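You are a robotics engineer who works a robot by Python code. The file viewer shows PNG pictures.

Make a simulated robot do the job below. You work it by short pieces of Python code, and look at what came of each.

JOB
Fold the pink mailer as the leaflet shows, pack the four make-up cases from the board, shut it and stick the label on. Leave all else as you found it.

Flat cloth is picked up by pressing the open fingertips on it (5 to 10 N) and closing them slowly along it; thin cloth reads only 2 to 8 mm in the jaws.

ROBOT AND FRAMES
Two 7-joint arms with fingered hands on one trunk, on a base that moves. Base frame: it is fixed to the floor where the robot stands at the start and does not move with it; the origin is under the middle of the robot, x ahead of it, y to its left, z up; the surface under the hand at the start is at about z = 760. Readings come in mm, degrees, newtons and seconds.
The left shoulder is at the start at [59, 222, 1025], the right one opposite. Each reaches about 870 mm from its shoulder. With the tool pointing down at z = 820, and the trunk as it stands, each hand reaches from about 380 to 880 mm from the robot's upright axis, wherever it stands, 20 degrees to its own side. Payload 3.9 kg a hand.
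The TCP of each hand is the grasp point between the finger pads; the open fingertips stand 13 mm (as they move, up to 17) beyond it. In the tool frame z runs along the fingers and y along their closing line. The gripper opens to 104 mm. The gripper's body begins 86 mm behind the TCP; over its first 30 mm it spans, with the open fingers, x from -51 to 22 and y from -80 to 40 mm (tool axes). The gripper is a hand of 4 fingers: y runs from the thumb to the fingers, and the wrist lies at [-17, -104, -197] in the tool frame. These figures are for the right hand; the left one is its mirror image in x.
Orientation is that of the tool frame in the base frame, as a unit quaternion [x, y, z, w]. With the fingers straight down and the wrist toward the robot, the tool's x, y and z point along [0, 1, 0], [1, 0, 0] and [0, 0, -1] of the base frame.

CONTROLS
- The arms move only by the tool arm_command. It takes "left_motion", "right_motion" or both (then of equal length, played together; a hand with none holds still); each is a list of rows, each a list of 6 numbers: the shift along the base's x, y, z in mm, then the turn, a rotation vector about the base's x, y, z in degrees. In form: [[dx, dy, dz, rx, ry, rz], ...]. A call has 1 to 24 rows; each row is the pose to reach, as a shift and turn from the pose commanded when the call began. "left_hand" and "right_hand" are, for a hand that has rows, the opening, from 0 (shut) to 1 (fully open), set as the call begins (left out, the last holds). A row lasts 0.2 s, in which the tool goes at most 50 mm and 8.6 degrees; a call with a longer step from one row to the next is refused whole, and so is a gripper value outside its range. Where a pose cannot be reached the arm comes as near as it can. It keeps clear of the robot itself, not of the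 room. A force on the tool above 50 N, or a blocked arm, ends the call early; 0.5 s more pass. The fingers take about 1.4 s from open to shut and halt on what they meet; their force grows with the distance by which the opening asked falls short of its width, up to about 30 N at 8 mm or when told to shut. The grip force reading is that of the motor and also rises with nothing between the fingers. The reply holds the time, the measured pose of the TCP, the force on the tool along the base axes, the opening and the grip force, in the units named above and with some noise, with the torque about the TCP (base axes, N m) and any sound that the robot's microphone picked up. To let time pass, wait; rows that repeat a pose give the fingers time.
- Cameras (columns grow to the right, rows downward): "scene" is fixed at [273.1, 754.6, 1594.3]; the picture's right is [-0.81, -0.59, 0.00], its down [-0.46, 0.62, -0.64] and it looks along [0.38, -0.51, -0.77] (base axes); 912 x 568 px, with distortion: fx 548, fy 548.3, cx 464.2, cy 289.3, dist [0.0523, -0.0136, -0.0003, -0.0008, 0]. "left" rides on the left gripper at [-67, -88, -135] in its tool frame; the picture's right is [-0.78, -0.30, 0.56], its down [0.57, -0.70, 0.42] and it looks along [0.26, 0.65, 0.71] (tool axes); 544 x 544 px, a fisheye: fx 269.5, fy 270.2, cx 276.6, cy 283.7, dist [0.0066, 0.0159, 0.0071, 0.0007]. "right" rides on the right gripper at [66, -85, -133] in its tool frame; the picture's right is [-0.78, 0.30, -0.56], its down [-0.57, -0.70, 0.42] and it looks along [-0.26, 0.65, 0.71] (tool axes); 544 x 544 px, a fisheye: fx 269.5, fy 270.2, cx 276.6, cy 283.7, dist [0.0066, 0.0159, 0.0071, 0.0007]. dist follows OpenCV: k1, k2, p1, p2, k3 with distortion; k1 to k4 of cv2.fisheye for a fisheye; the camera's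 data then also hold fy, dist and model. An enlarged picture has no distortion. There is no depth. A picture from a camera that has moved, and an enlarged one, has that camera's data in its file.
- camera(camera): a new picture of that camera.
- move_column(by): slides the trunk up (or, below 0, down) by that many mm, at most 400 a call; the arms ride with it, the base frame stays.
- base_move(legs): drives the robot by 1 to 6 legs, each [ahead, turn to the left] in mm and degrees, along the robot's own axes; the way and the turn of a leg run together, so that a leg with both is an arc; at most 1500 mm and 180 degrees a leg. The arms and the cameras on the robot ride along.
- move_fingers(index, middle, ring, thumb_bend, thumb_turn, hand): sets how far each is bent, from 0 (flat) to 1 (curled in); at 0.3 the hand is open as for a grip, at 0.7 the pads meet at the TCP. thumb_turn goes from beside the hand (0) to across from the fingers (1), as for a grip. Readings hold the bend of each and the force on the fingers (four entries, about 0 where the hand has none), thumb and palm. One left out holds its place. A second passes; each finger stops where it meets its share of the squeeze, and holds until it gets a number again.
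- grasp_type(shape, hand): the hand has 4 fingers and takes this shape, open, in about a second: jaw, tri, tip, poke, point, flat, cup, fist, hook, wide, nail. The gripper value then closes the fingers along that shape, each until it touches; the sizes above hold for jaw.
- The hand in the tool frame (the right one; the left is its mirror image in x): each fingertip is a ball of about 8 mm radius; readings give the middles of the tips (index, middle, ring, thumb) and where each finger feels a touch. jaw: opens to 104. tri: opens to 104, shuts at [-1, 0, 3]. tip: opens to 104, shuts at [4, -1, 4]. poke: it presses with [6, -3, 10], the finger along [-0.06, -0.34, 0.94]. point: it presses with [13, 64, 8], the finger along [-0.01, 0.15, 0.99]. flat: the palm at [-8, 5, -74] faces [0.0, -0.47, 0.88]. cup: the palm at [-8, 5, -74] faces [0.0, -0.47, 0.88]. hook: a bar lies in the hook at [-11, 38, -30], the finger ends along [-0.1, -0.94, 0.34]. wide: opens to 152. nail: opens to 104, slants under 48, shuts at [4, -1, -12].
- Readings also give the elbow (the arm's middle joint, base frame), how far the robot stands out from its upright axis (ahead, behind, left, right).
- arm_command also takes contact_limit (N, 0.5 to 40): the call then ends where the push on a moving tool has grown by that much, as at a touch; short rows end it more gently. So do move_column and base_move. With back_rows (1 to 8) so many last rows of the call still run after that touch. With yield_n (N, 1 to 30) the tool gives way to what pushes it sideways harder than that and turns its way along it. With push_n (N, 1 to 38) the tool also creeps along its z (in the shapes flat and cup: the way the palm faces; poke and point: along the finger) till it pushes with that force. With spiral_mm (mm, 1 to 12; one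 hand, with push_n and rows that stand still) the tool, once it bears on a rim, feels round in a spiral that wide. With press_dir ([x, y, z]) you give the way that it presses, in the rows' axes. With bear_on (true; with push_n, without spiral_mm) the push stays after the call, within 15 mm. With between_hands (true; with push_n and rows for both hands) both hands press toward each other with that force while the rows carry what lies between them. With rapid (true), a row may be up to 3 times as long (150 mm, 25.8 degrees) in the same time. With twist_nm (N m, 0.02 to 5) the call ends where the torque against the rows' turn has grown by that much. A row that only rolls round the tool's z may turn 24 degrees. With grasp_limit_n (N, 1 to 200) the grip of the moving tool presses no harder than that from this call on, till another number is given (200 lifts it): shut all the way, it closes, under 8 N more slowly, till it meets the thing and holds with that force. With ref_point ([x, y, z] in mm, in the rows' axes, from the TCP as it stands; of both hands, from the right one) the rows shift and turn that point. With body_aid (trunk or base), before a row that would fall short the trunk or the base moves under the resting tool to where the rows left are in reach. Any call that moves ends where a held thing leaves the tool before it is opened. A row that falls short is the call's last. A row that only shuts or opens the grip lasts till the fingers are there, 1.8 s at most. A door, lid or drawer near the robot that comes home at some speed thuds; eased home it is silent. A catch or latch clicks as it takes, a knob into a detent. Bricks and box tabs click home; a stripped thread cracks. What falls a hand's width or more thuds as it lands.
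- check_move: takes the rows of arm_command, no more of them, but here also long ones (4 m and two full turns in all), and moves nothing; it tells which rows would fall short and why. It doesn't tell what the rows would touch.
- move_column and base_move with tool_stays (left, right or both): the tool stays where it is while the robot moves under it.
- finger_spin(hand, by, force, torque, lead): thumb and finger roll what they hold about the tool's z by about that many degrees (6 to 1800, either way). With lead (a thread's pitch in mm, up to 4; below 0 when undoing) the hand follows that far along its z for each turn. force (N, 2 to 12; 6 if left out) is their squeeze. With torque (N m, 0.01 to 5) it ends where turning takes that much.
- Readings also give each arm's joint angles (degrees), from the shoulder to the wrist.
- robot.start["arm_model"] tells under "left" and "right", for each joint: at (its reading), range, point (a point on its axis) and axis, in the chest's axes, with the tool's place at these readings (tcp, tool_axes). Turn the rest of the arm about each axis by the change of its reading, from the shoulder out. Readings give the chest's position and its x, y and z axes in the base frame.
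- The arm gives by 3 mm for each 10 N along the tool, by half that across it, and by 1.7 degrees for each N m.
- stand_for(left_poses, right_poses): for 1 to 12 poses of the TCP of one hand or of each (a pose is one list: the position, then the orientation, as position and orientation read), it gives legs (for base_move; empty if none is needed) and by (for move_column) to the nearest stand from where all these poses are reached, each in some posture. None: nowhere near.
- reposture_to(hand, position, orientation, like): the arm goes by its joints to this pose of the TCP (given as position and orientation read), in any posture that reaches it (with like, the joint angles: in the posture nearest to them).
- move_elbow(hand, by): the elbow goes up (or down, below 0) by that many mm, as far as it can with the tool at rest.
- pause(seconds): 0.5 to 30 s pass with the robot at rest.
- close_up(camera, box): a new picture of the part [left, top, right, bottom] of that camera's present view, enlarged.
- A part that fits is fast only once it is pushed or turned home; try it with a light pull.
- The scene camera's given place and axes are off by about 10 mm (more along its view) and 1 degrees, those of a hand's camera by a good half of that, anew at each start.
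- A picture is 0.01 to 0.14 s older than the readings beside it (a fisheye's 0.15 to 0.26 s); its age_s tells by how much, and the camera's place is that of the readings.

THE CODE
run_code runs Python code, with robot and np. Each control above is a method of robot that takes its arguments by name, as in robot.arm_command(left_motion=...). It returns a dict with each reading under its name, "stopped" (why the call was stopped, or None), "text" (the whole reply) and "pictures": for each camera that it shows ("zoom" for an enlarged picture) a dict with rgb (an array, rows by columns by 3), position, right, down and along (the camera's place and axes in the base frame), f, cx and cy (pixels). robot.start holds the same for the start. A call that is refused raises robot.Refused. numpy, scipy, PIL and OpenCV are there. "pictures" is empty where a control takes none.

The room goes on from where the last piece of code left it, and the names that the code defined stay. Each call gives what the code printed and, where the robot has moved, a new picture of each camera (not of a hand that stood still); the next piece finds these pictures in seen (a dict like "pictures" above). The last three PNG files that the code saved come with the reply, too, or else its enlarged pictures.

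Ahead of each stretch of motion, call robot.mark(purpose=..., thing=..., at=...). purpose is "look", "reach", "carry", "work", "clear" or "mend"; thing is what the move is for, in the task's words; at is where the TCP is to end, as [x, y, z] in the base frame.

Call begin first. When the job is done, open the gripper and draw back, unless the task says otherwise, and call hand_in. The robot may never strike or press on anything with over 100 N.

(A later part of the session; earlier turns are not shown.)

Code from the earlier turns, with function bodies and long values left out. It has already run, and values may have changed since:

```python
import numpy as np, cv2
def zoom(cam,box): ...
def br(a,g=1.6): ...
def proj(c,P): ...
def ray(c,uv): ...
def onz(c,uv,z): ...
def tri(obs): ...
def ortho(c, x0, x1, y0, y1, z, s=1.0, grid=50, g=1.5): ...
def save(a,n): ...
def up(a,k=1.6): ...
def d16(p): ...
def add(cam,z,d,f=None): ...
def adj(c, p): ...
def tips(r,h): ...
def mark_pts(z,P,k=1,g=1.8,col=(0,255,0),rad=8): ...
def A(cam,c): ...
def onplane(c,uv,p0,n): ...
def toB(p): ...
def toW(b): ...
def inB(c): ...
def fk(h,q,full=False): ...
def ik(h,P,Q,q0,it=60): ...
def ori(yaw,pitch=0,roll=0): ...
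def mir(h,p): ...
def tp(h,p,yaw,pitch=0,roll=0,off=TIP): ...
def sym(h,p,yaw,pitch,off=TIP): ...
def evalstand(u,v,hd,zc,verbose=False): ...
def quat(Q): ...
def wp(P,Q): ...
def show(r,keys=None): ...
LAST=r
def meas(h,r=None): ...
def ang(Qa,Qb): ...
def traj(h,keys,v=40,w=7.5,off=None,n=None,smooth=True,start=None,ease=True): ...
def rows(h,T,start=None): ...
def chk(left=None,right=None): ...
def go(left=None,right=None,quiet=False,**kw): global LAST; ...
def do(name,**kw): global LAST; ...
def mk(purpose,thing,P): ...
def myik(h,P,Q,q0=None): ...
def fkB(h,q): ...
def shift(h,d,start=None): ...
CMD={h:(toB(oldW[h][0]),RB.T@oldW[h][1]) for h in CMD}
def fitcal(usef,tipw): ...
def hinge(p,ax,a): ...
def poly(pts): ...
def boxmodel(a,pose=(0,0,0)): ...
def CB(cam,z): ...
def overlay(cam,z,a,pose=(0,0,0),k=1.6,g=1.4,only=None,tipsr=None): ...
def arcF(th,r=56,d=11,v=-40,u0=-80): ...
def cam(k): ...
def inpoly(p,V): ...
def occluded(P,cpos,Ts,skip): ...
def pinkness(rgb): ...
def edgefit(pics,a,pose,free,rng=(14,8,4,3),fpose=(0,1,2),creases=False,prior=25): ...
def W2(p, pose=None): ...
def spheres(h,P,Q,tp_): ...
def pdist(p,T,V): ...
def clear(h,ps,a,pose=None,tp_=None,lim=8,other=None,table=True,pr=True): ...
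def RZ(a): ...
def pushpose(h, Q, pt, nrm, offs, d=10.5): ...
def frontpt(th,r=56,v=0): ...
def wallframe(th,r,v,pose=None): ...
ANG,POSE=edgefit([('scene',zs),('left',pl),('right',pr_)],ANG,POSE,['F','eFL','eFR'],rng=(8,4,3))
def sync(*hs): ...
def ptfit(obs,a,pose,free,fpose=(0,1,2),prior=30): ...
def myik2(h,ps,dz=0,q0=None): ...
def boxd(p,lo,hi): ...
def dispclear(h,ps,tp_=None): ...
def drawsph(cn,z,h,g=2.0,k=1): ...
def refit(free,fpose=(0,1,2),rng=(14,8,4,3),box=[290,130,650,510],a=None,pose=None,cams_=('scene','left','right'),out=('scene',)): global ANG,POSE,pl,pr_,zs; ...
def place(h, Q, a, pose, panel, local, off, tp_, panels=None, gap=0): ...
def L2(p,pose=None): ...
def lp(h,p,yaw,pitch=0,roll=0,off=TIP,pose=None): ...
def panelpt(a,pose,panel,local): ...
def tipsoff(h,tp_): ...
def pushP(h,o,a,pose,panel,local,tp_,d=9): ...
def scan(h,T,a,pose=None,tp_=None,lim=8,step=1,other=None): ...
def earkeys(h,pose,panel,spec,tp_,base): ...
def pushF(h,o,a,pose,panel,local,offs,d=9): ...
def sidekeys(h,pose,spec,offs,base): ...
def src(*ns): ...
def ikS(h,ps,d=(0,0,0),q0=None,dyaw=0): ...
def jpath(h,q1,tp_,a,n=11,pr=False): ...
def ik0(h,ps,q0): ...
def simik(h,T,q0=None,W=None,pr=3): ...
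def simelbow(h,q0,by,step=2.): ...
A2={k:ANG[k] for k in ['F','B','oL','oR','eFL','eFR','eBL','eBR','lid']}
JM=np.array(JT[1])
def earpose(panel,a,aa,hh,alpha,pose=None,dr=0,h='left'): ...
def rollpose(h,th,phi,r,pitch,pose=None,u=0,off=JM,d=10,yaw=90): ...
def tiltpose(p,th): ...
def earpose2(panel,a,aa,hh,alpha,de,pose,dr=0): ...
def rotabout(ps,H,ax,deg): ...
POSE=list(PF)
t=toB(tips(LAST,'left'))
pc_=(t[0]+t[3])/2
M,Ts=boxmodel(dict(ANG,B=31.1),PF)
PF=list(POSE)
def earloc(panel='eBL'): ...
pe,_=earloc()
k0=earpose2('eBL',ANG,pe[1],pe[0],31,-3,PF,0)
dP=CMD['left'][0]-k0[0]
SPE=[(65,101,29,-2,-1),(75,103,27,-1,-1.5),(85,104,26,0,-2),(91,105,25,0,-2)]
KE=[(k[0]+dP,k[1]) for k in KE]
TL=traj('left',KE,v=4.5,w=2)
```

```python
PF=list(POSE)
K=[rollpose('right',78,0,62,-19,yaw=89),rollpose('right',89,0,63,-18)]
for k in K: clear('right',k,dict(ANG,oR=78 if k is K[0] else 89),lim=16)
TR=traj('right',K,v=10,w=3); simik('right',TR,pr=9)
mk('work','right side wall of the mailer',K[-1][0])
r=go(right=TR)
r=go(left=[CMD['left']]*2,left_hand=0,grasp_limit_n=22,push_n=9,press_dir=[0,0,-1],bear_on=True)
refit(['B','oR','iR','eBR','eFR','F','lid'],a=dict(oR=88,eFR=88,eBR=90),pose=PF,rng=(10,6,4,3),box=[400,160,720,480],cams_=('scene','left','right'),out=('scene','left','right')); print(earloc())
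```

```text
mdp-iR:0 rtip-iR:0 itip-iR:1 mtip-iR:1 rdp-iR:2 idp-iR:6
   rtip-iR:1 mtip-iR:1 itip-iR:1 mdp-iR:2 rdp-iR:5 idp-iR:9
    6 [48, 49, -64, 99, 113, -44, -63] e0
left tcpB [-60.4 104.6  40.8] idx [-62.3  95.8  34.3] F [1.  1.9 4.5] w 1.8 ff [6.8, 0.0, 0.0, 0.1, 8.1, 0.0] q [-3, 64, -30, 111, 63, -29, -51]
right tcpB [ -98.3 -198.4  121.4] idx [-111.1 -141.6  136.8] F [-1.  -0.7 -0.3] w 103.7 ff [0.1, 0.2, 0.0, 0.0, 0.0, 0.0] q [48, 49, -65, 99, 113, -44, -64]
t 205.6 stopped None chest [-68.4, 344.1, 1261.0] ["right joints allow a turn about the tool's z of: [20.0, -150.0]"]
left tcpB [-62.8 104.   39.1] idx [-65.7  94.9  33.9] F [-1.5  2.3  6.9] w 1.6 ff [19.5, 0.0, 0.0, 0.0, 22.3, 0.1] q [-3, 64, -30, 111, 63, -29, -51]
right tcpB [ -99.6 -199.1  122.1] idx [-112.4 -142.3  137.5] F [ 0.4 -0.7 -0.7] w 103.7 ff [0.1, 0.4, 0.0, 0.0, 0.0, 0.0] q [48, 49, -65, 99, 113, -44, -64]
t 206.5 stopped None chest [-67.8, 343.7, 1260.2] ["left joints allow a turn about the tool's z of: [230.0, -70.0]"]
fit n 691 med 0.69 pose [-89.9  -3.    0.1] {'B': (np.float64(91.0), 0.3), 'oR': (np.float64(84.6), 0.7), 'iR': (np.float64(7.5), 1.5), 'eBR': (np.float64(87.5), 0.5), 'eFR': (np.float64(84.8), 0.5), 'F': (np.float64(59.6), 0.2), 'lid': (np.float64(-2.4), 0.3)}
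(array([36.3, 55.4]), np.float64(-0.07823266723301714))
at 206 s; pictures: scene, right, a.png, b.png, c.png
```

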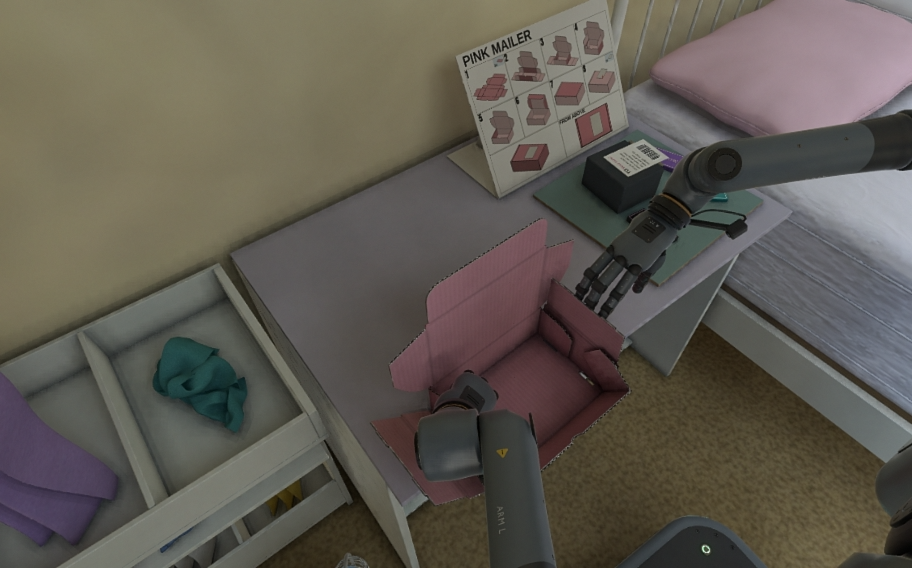

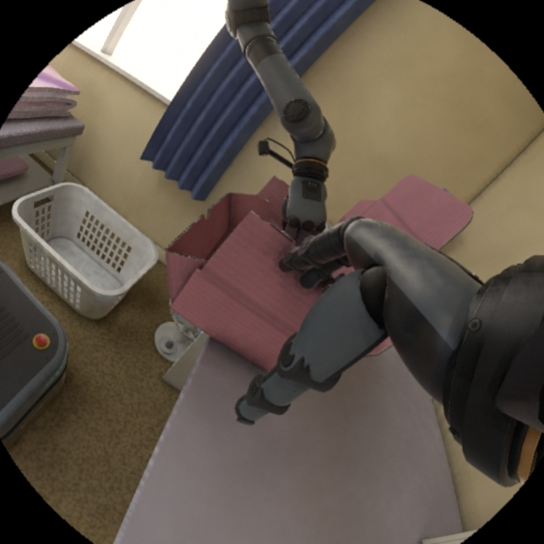

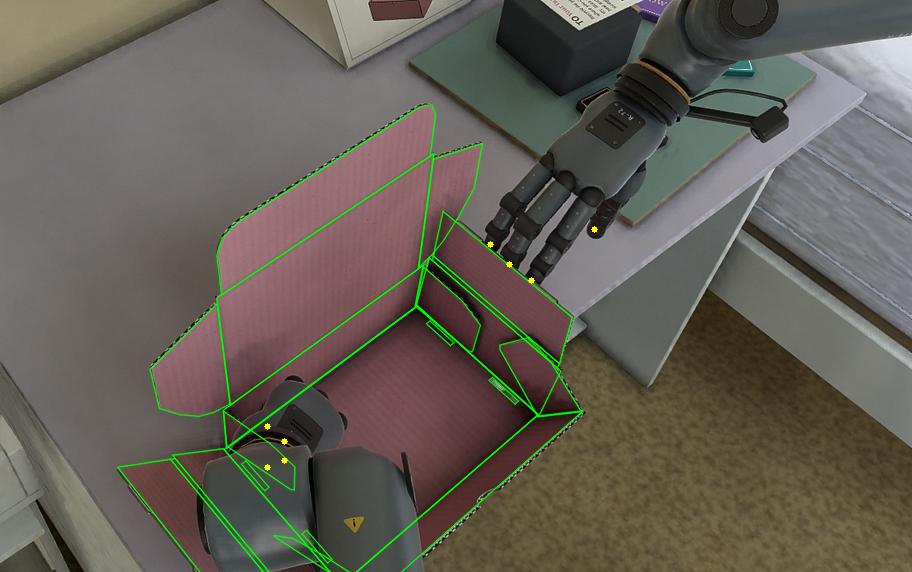

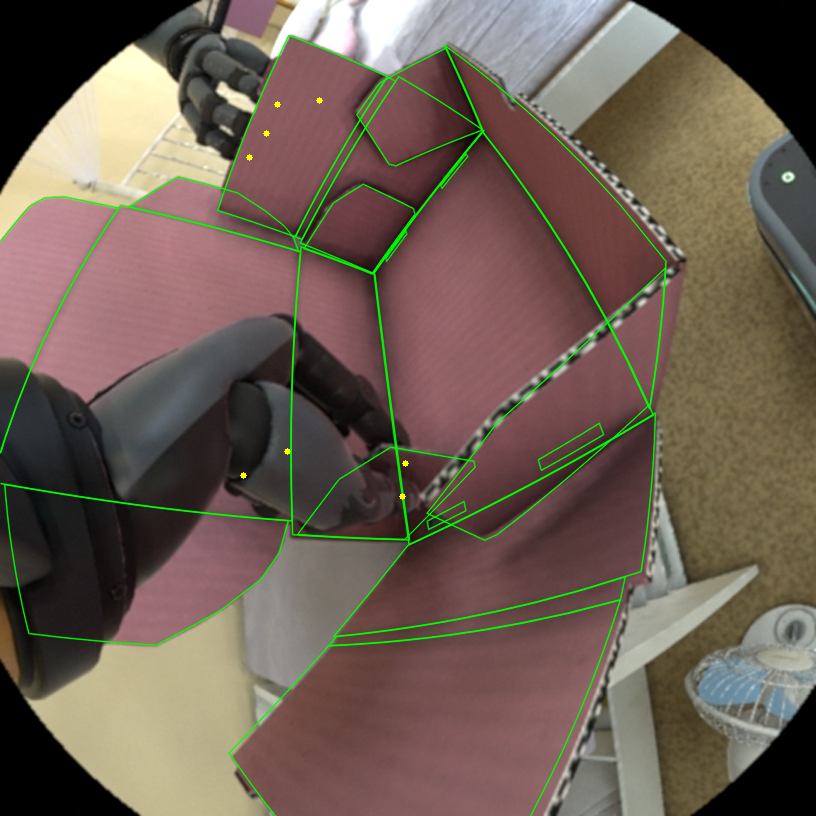

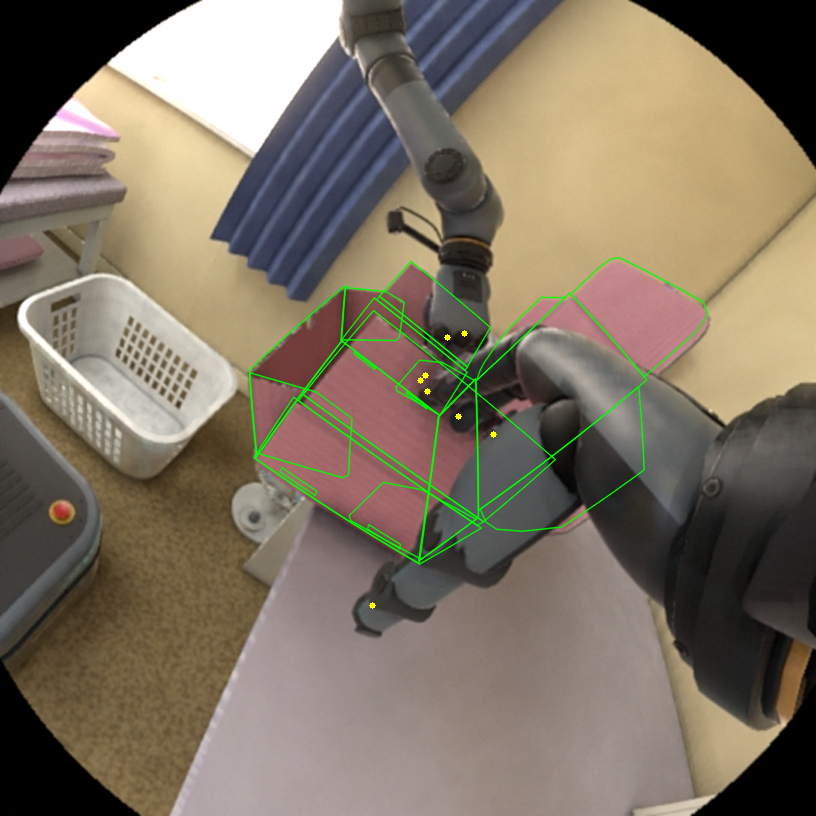

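```python
PF=list(POSE)
K=[rollpose('right',90,ph,r_,pi) for ph,r_,pi in[(3,63,-18),(14,61,-16),(25,59,-14)]]
TR=traj('right',K,v=5,w=3); print(len(TR))
mk('work','right inner wall of the mailer',rollpose('right',90,75,58,-3)[0])
r=go(right=TR)
refit(['B','oR','mR','iR','eFR','F'],a=dict(oR=90,mR=12,iR=12,eFR=92),pose=PF,rng=(14,8,4,3),box=[400,160,720,480],cams_=('scene','left','right'),out=('scene','left'))
```

```text
7
left tcpB [-59.7 105.2  36.4] idx [-63.1  98.7  31. ] F [0.2 1.8 7.7] w 1.3 ff [18.6, 0.0, 0.0, 0.0, 20.3, 0.0] q [-3, 64, -30, 110, 63, -29, -52]
right tcpB [-101.2 -171.3  120.1] idx [-113.4 -113.4  131.2] F [-1.4 -1.6  1. ] w 103.4 ff [0.0, 2.5, 0.0, 0.0, 0.0, 0.1] q [53, 47, -70, 101, 105, -40, -53]
t 208.3 stopped None chest [-69.7, 343.5, 1260.0] ["right joints allow a turn about the tool's z of: [10.0, -150.0]"]
fit n 702 med 0.73 pose [-92.6 -13.3  -3.4] {'B': (np.float64(93.0), 0.1), 'oR': (np.float64(92.8), 1.7), 'mR': (np.float64(4.4), 20.7), 'iR': (np.float64(23.0), 19.2), 'eFR': (np.float64(94.8), 0.5), 'F': (np.float64(59.3), 0.2)}
at 208 s; pictures: scene, right, a.png, b.png
```

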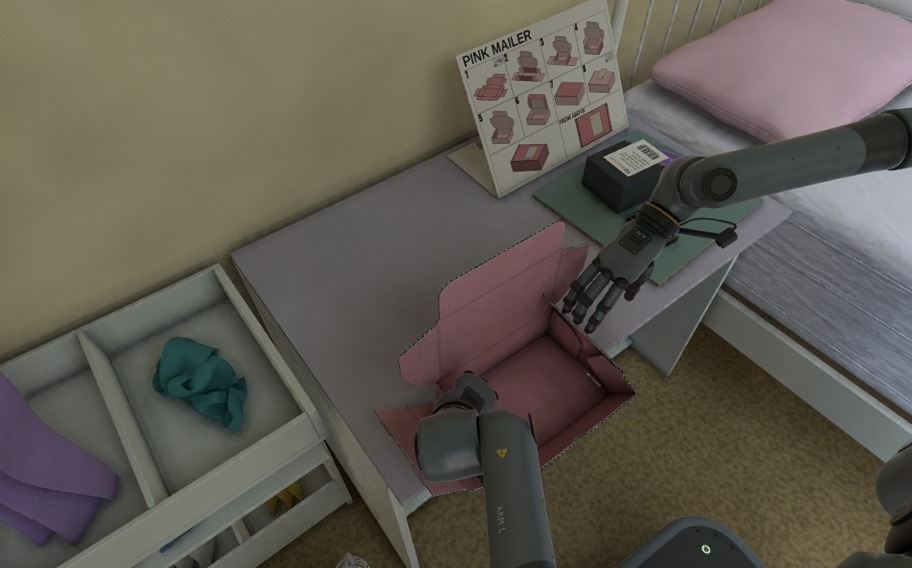

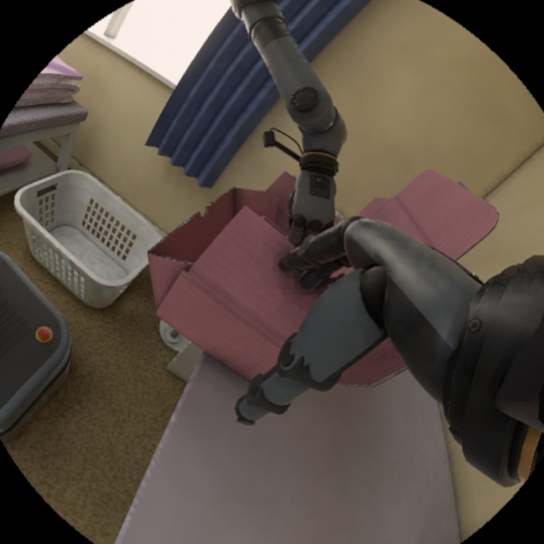

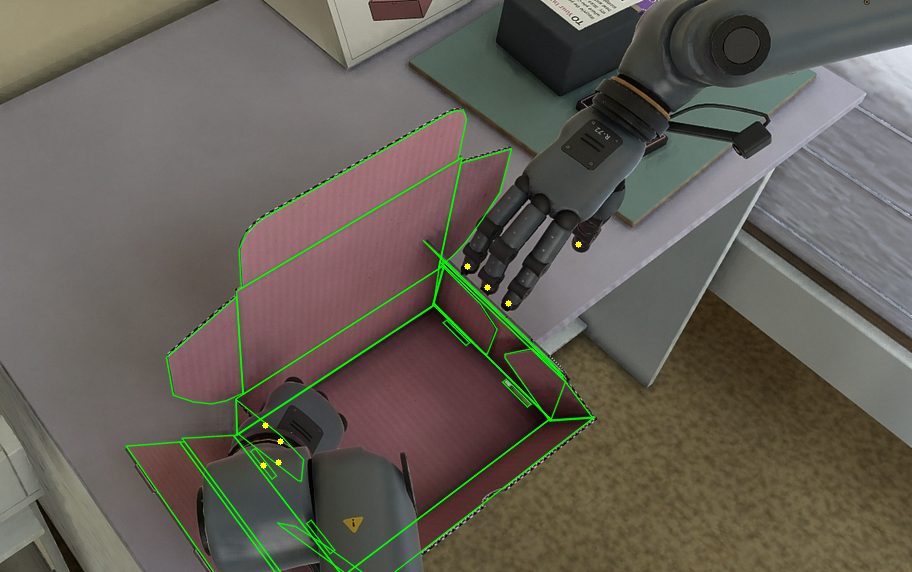

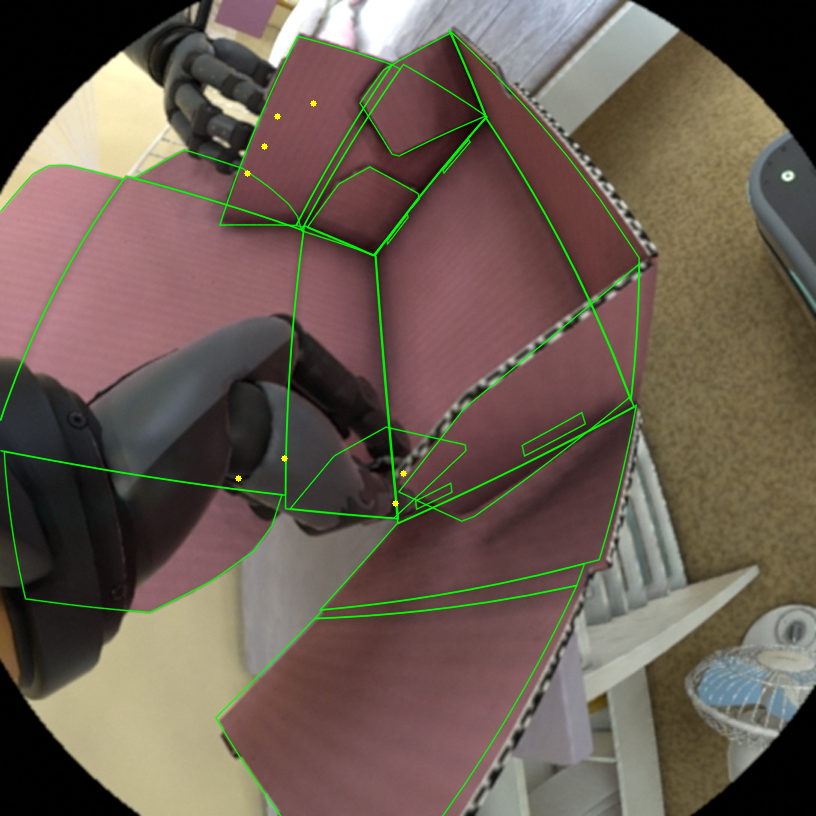

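```python
refit(['B','oR','iR','eFR','F','lid'],a=dict(oR=90,mR=8,iR=10,B=92),pose=[-91,-3,-2,6,0,-3],fpose=(0,1,2,3,4,5),rng=(14,8,4,3),box=[400,160,720,480],cams_=('scene','left','right'),out=('scene','left','right'))
print(boxmodel(ANG,POSE)[0]['base'])
```

```text
fit n 696 med 0.68 pose [-92.8 -13.7  -3.6  -0.8   0.4  -0.2] {'B': (np.float64(92.4), 0.2), 'oR': (np.float64(92.7), 0.4), 'iR': (np.float64(19.0), 0.8), 'eFR': (np.float64(94.8), 0.6), 'F': (np.float64(59.2), 0.2), 'lid': (np.float64(-1.2), 0.3)}
[[-180.3 -131.4    0.1]
 [-165.   114.1   -0.6]
 [  -5.3  104.1   -1.8]
 [ -20.6 -141.4   -1.1]]
at 208 s; pictures: a.png, b.png, c.png
```

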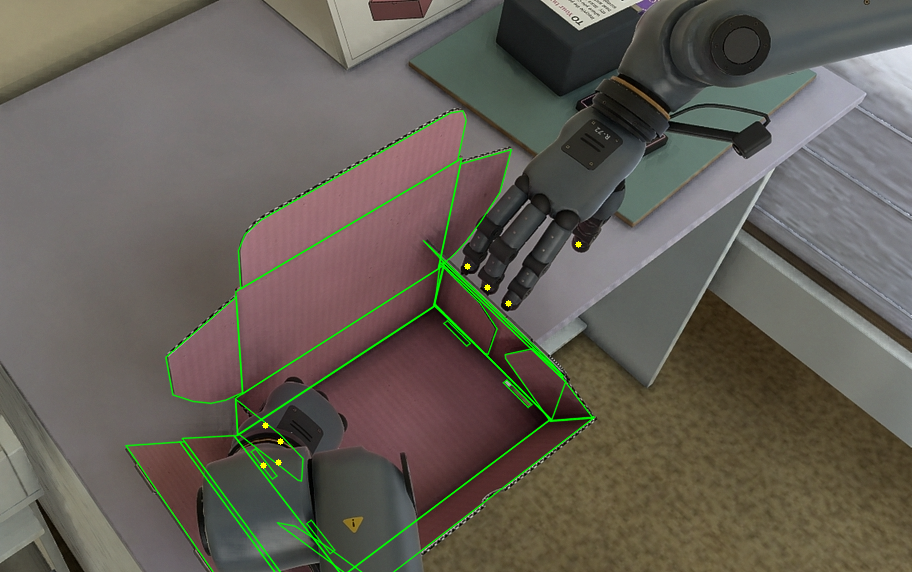

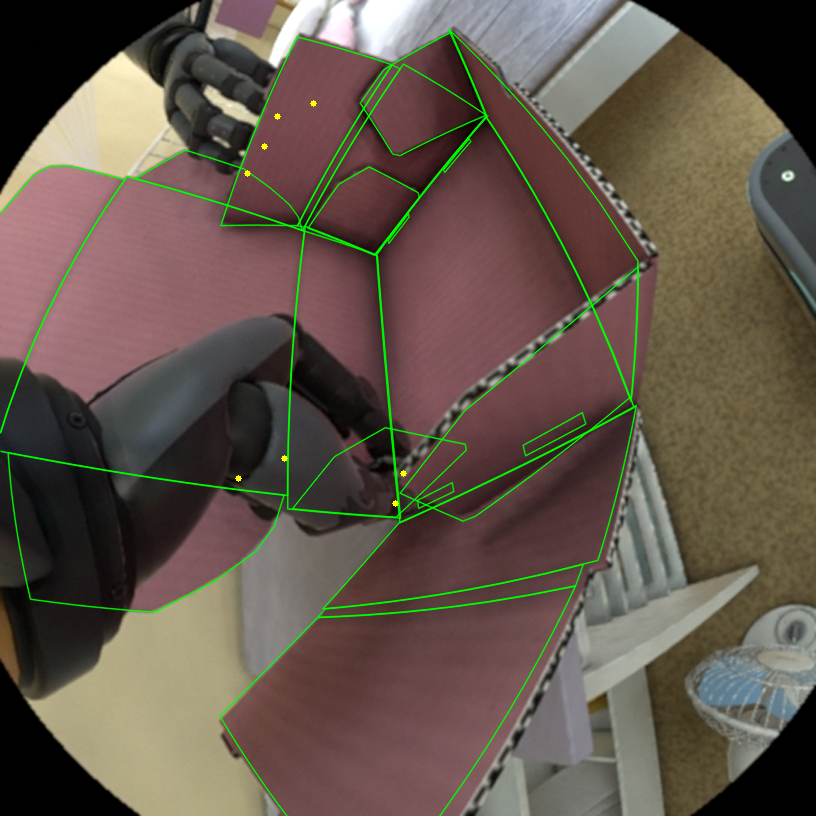

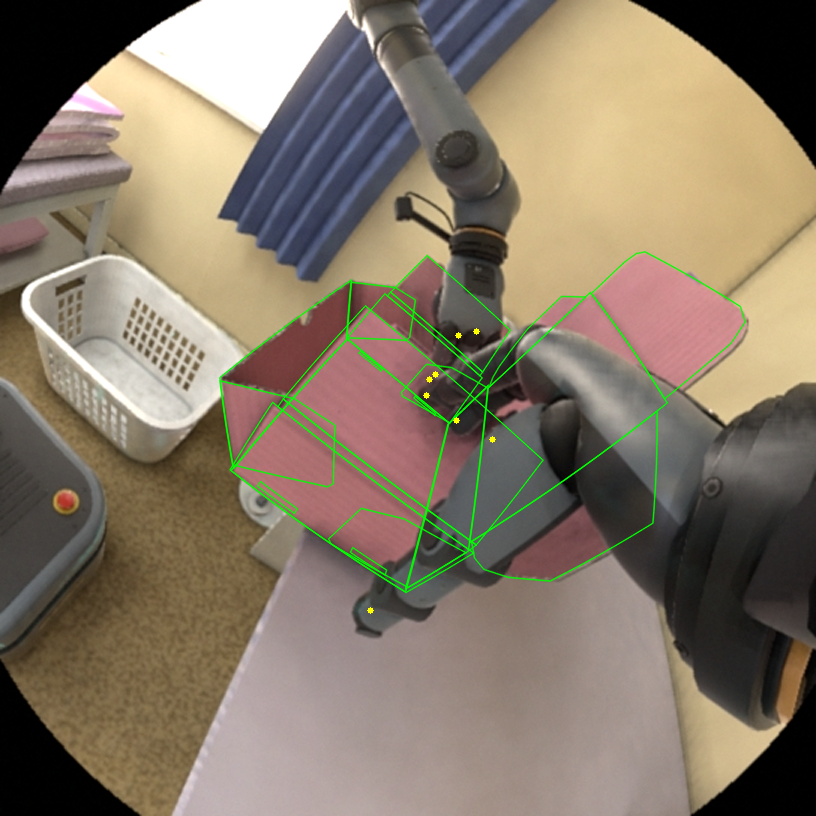

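```python
POSE=[POSE[0],POSE[1],POSE[2]]; PF=list(POSE); print(L2(toB(tips(LAST,'right'))[1]))
K=[rollpose('right',92,ph,r_,pi,u=-4) for ph,r_,pi in[(36,60,-12),(47,59,-9),(58,58,-6)]]
print(L2(K[0][0]+K[0][1]@JM))
TR=traj('right',K,v=5,w=3); print(len(TR))
r=go(right=TR)
refit(['B','oR','mR','iR','eFR','F'],a=dict(oR=92,mR=30,iR=28,eFR=100),pose=PF,rng=(14,8,4,3),box=[400,160,720,480],cams_=('scene','left','right'),out=('scene','left'))
```

```text
[  8.7 -98.9 130.6]
[ -4.  -91.4 127.4]
9
left tcpB [-59.6 105.1  36.3] idx [-63.   98.6  31. ] F [-0.8  1.9  7.2] w 1.3 ff [20.1, 0.1, 0.0, 0.0, 21.5, 0.0] q [-3, 64, -30, 110, 63, -29, -52]
right tcpB [-117.8 -149.   109.8] idx [-126.   -89.4  113.2] F [-0.6 -1.2  2.8] w 103.8 ff [0.0, 3.3, 0.0, 0.0, 0.0, 0.0] q [58, 45, -80, 107, 86, -35, -29]
t 210.7 stopped None chest [-69.8, 343.6, 1260.0] ["right joints allow a turn about the tool's z of: [150.0, -160.0]"]
fit n 684 med 0.65 pose [-96.2 -12.2  -5. ] {'B': (np.float64(92.2), 0.0), 'oR': (np.float64(91.6), 0.4), 'mR': (np.float64(41.1), 7.4), 'iR': (np.float64(16.9), 7.6), 'eFR': (np.float64(106.2), 1.0), 'F': (np.float64(60.7), 0.2)}
at 211 s; pictures: scene, right, a.png, b.png
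```

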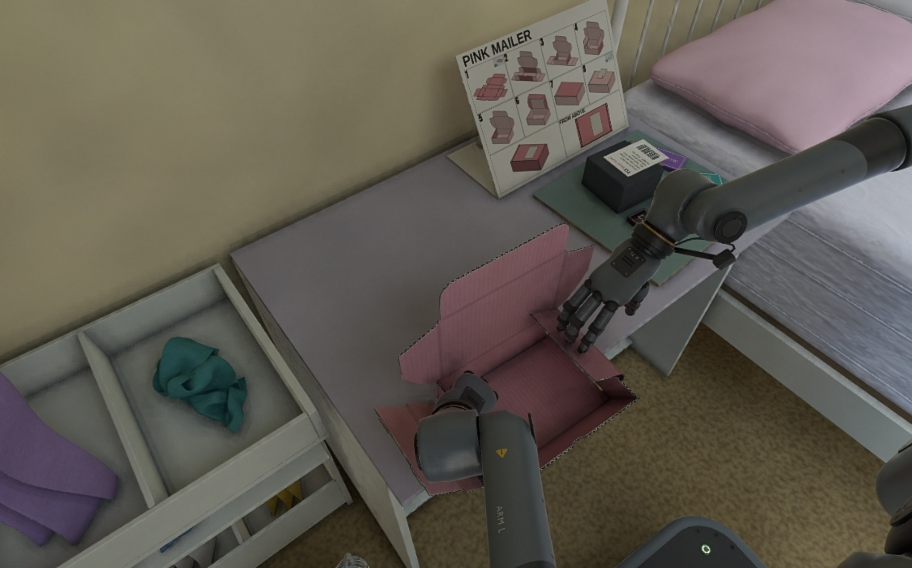

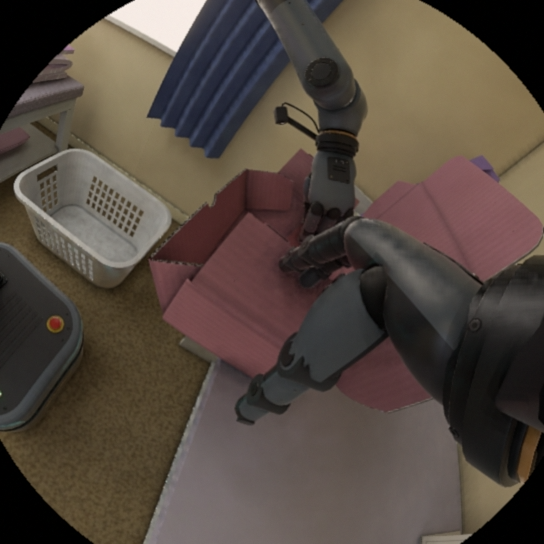

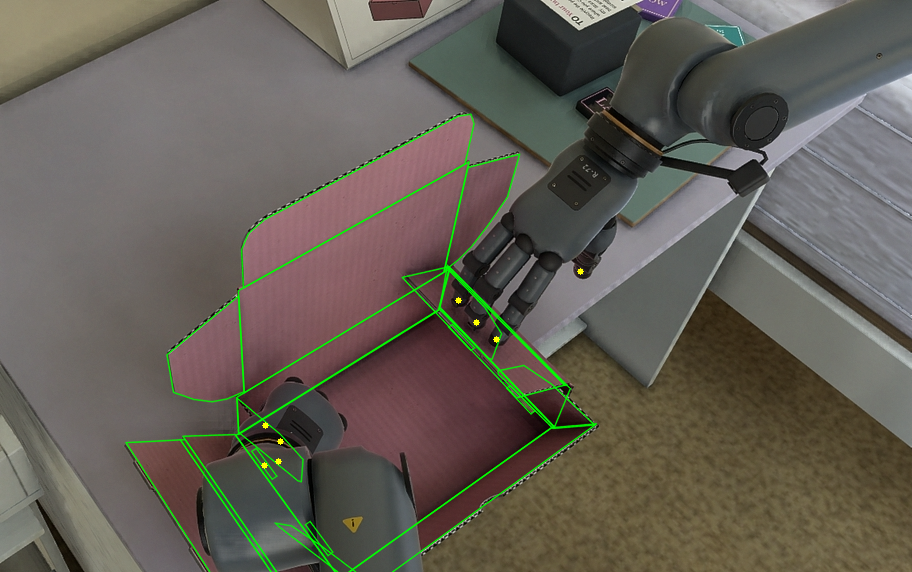

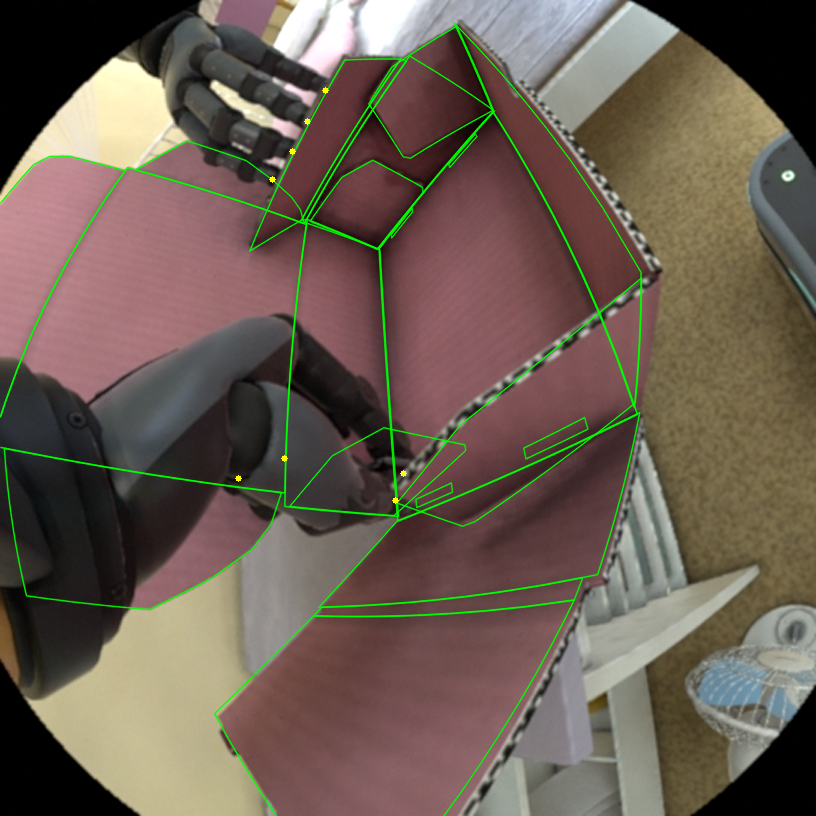

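```python
PF=list(POSE); sync('left')
def moved(ps,p0,p1):
    R=RZ(p1[2]-p0[2]); return (R@(ps[0]-[p0[0],p0[1],0])+[p1[0],p1[1],0],R@ps[1])
P1=[-8,-15,0]
TL=traj('left',[moved(CMD['left'],PF,P1)],n=12); TR=traj('right',[moved(CMD['right'],PF,P1)],n=12)
simik('left',TL,pr=12); simik('right',TR,pr=12)
mk('carry','mailer, back onto the desk',TR[-1][0])
r=go(left=TL,right=TR)
refit(['B','oR','iR','eFR','F','eBL'],pose=P1,rng=(14,8,4,3),box=[380,130,700,450],cams_=('scene','left','right'),out=('scene','left')); print(earloc(),L2(toB(tips(LAST,'right'))[1]))
```

```text
11 [10, 56, -33, 96, 64, -33, -51] e0
    11 [62, 29, -70, 74, 106, -51, -58] e0
left tcpB [ 13.5 104.4  35.6] idx [10.6 97.6 30.2] F [-2.2  0.5  6.7] w 1.5 ff [21.2, 0.0, 0.0, 0.0, 21.9, 0.1] q [10, 56, -33, 97, 63, -33, -51]
right tcpB [ -18.4 -152.4  109.6] idx [-32.1 -93.9 113.1] F [-1.6 -0.4  1.5] w 103.8 ff [0.0, 2.2, 0.0, 0.0, 0.2, 0.0] q [62, 30, -70, 75, 106, -51, -58]
t 213.5 stopped None chest [-69.2, 343.7, 1261.8] ["left joints allow a turn about the tool's z of: [230.0, -70.0]", "right joints allow a turn about the tool's z of: [20.0, -40.0]"]
fit n 594 med 0.93 pose [-22.4  -8.9  -7. ] {'B': (np.float64(92.8), 0.1), 'oR': (np.float64(90.7), 0.4), 'iR': (np.float64(17.2), 0.7), 'eFR': (np.float64(91.4), 0.5), 'F': (np.float64(58.5), 0.3), 'eBL': (np.float64(112.6), 0.7)}
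(array([35.7, 55.2]), np.float64(-19.407912841565683)) [ 24.5 -81.3 112.1]
at 214 s; pictures: scene, right, left, a.png, b.png
```

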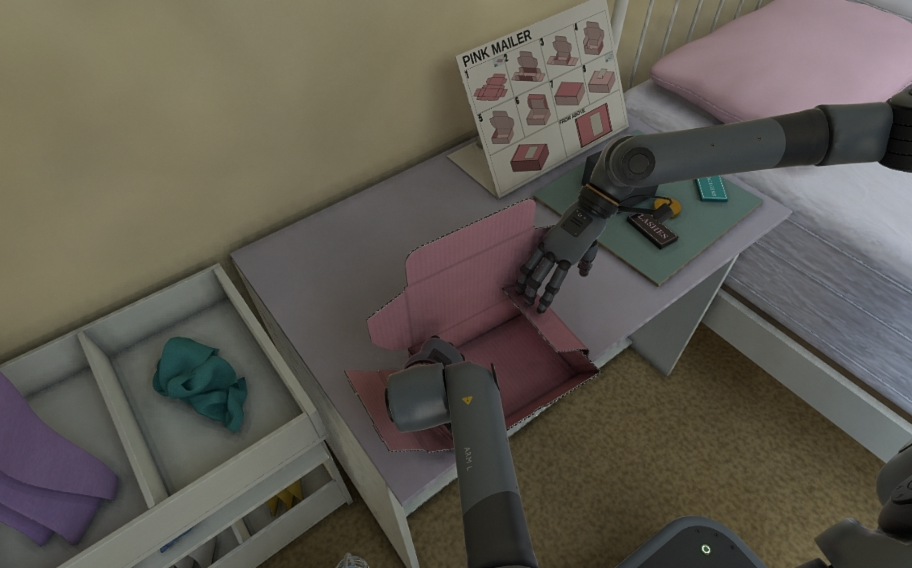

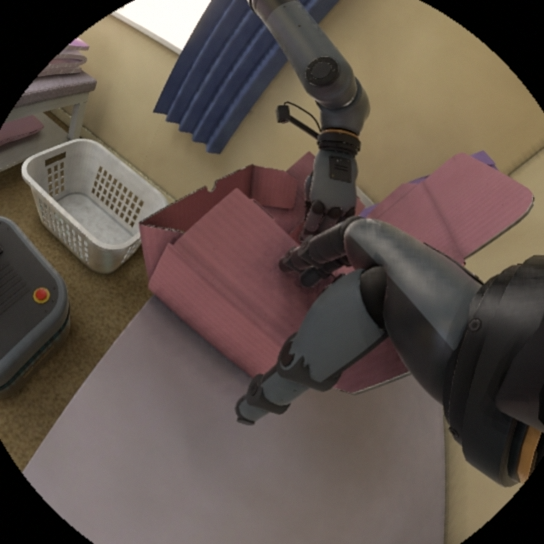

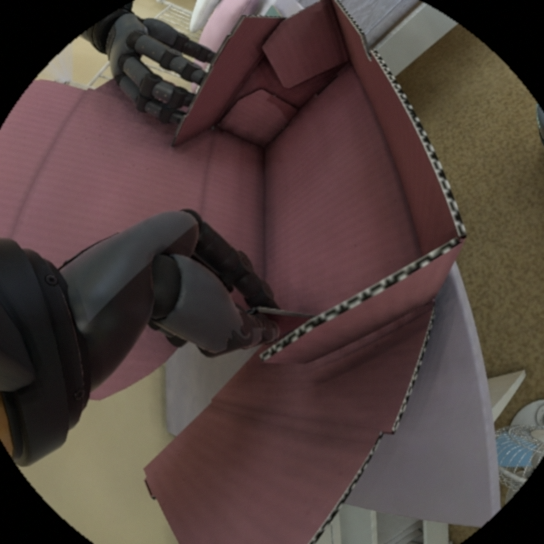

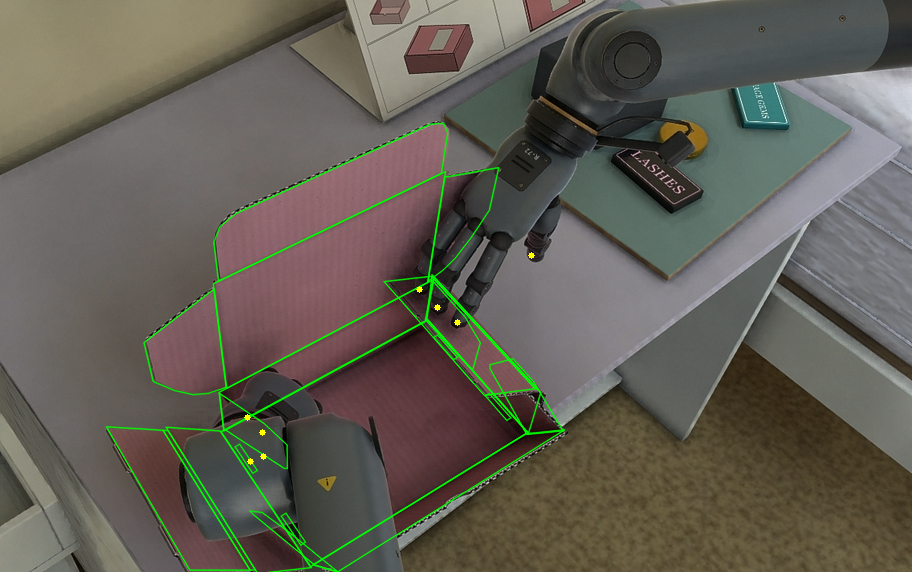

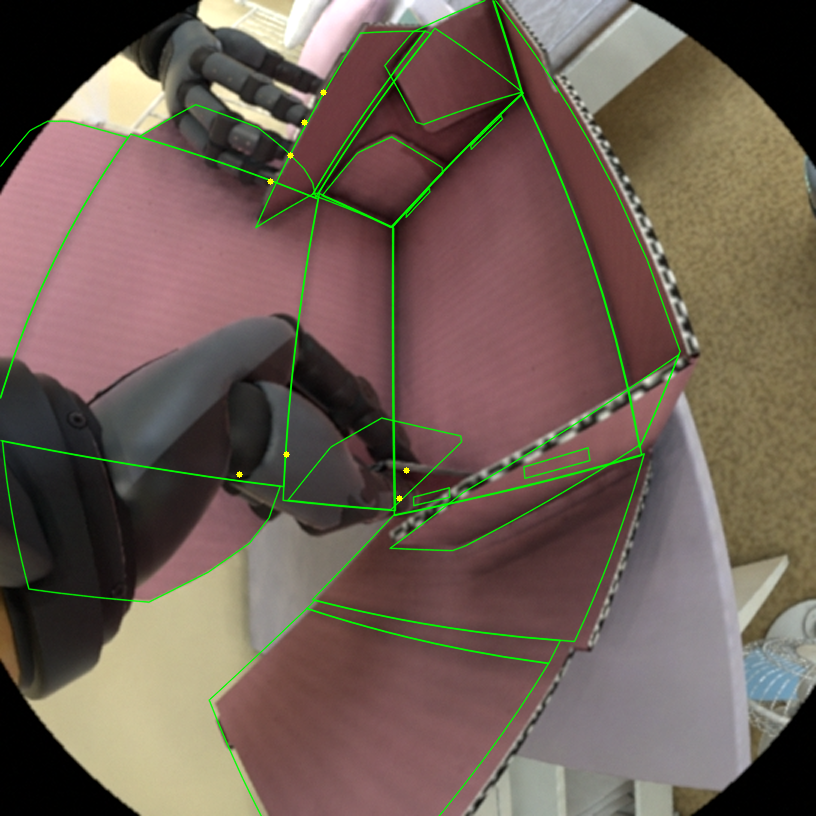

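```python
z1=zoom('left',[180,0,370,190]); save(br(z1['rgb'],2.2),'a.png')
z2=zoom('scene',[520,310,620,390]); save(br(z2['rgb'],2.2),'b.png')
z3=zoom('right',[130,150,300,320]); save(br(z3['rgb'],1.8),'c.png')
clear('right',meas('right'),ANG,POSE,lim=20)
```

```text
palm-dR:0 mtip-iR:0 rtip-iR:2 itip-iR:3 rmcp-dR:8 rmcp-lid:9 mdp-iR:10 rpp-lid:12 ring-dR:13
at 214 s; pictures: a.png, b.png, c.png
```

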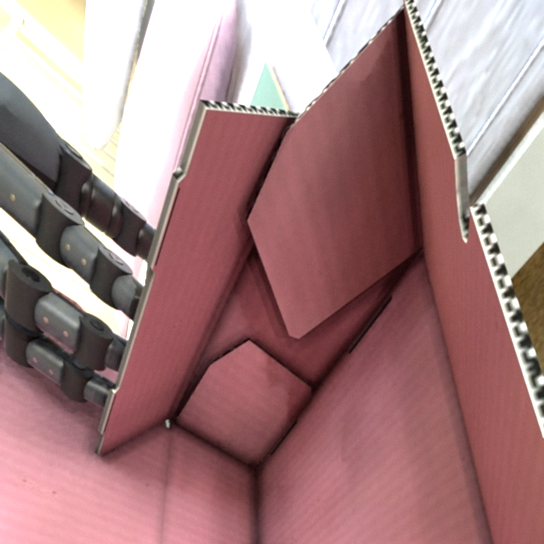

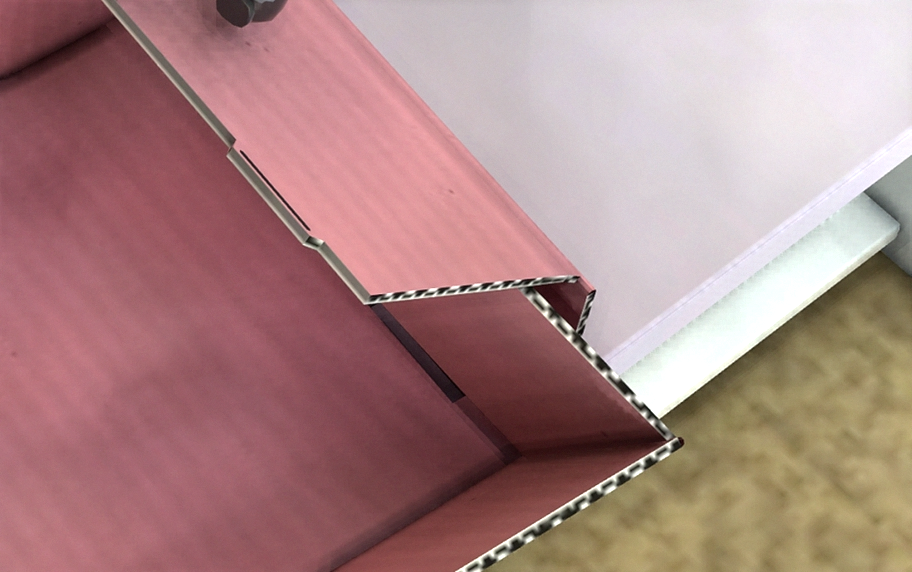

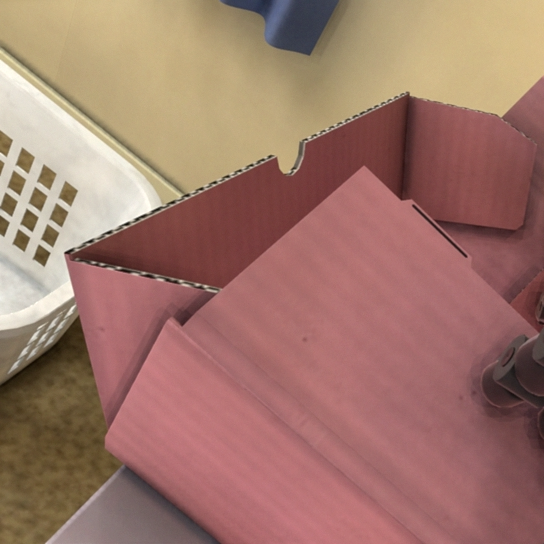

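```python
PF=list(POSE); ANG.update(eFR=106,eBL=88)
K=[rollpose('right',91,ph,r_,pi,u=u_,yaw=yw) for ph,r_,pi,u_,yw in[(67,56,-4,20,89),(78,56,-1,14,84)]]
for k in K: clear('right',k,dict(ANG,mR=62,iR=16),lim=20)
TR=traj('right',K,v=5,w=2.5); print(len(TR)); simik('right',TR,pr=20)
mk('work','right inner wall of the mailer',K[-1][0])
r=go(right=TR)
refit(['B','oR','mR','eFR','F'],a=dict(oR=91,mR=62,iR=16,eFR=118),pose=PF,rng=(12,8,4,3),box=[380,130,700,450],cams_=('scene','left','right'),out=('scene','left')); print(L2(toB(tips(LAST,'right'))[1]))
z1=zoom('left',[180,0,370,190]); save(br(z1['rgb'],2.0),'c.png')
```

```text
mtip-iR:9 itip-iR:10 rtip-iR:13 palm-dR:14 rmcp-dR:17 rmcp-lid:17 rpip-lid:19
   mtip-iR:-2 itip-iR:-1 rtip-iR:3 mdp-iR:10 idp-iR:11 rdp-iR:15
8
    7 [64, 34, -82, 88, 85, -37, -22] e0
left tcpB [ 13.6 103.9  35.6] idx [10.6 97.1 30.2] F [-2.2  1.2  7. ] w 1.5 ff [21.1, 0.0, 0.1, 0.1, 22.1, 0.0] q [10, 56, -33, 97, 63, -33, -51]
right tcpB [ -39.3 -138.    99.5] idx [-37.6 -77.8  98.5] F [ 1.4 -4.   8.5] w 103.6 ff [0.0, 8.3, 0.0, 0.0, 0.0, 0.0] q [65, 35, -83, 90, 85, -36, -21]
t 215.6 stopped None chest [-69.4, 343.2, 1261.5] ["right joints allow a turn about the tool's z of: [160.0, -70.0]"]
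fit n 684 med 0.84 pose [-24.7  -8.8  -7.7] {'B': (np.float64(92.4), 0.1), 'oR': (np.float64(91.3), 0.3), 'mR': (np.float64(57.8), 0.4), 'eFR': (np.float64(119.1), 0.6), 'F': (np.float64(63.5), 0.2)}
[ 19.6 -72.1  98.4]
at 216 s; pictures: scene, right, a.png, b.png, c.png
```

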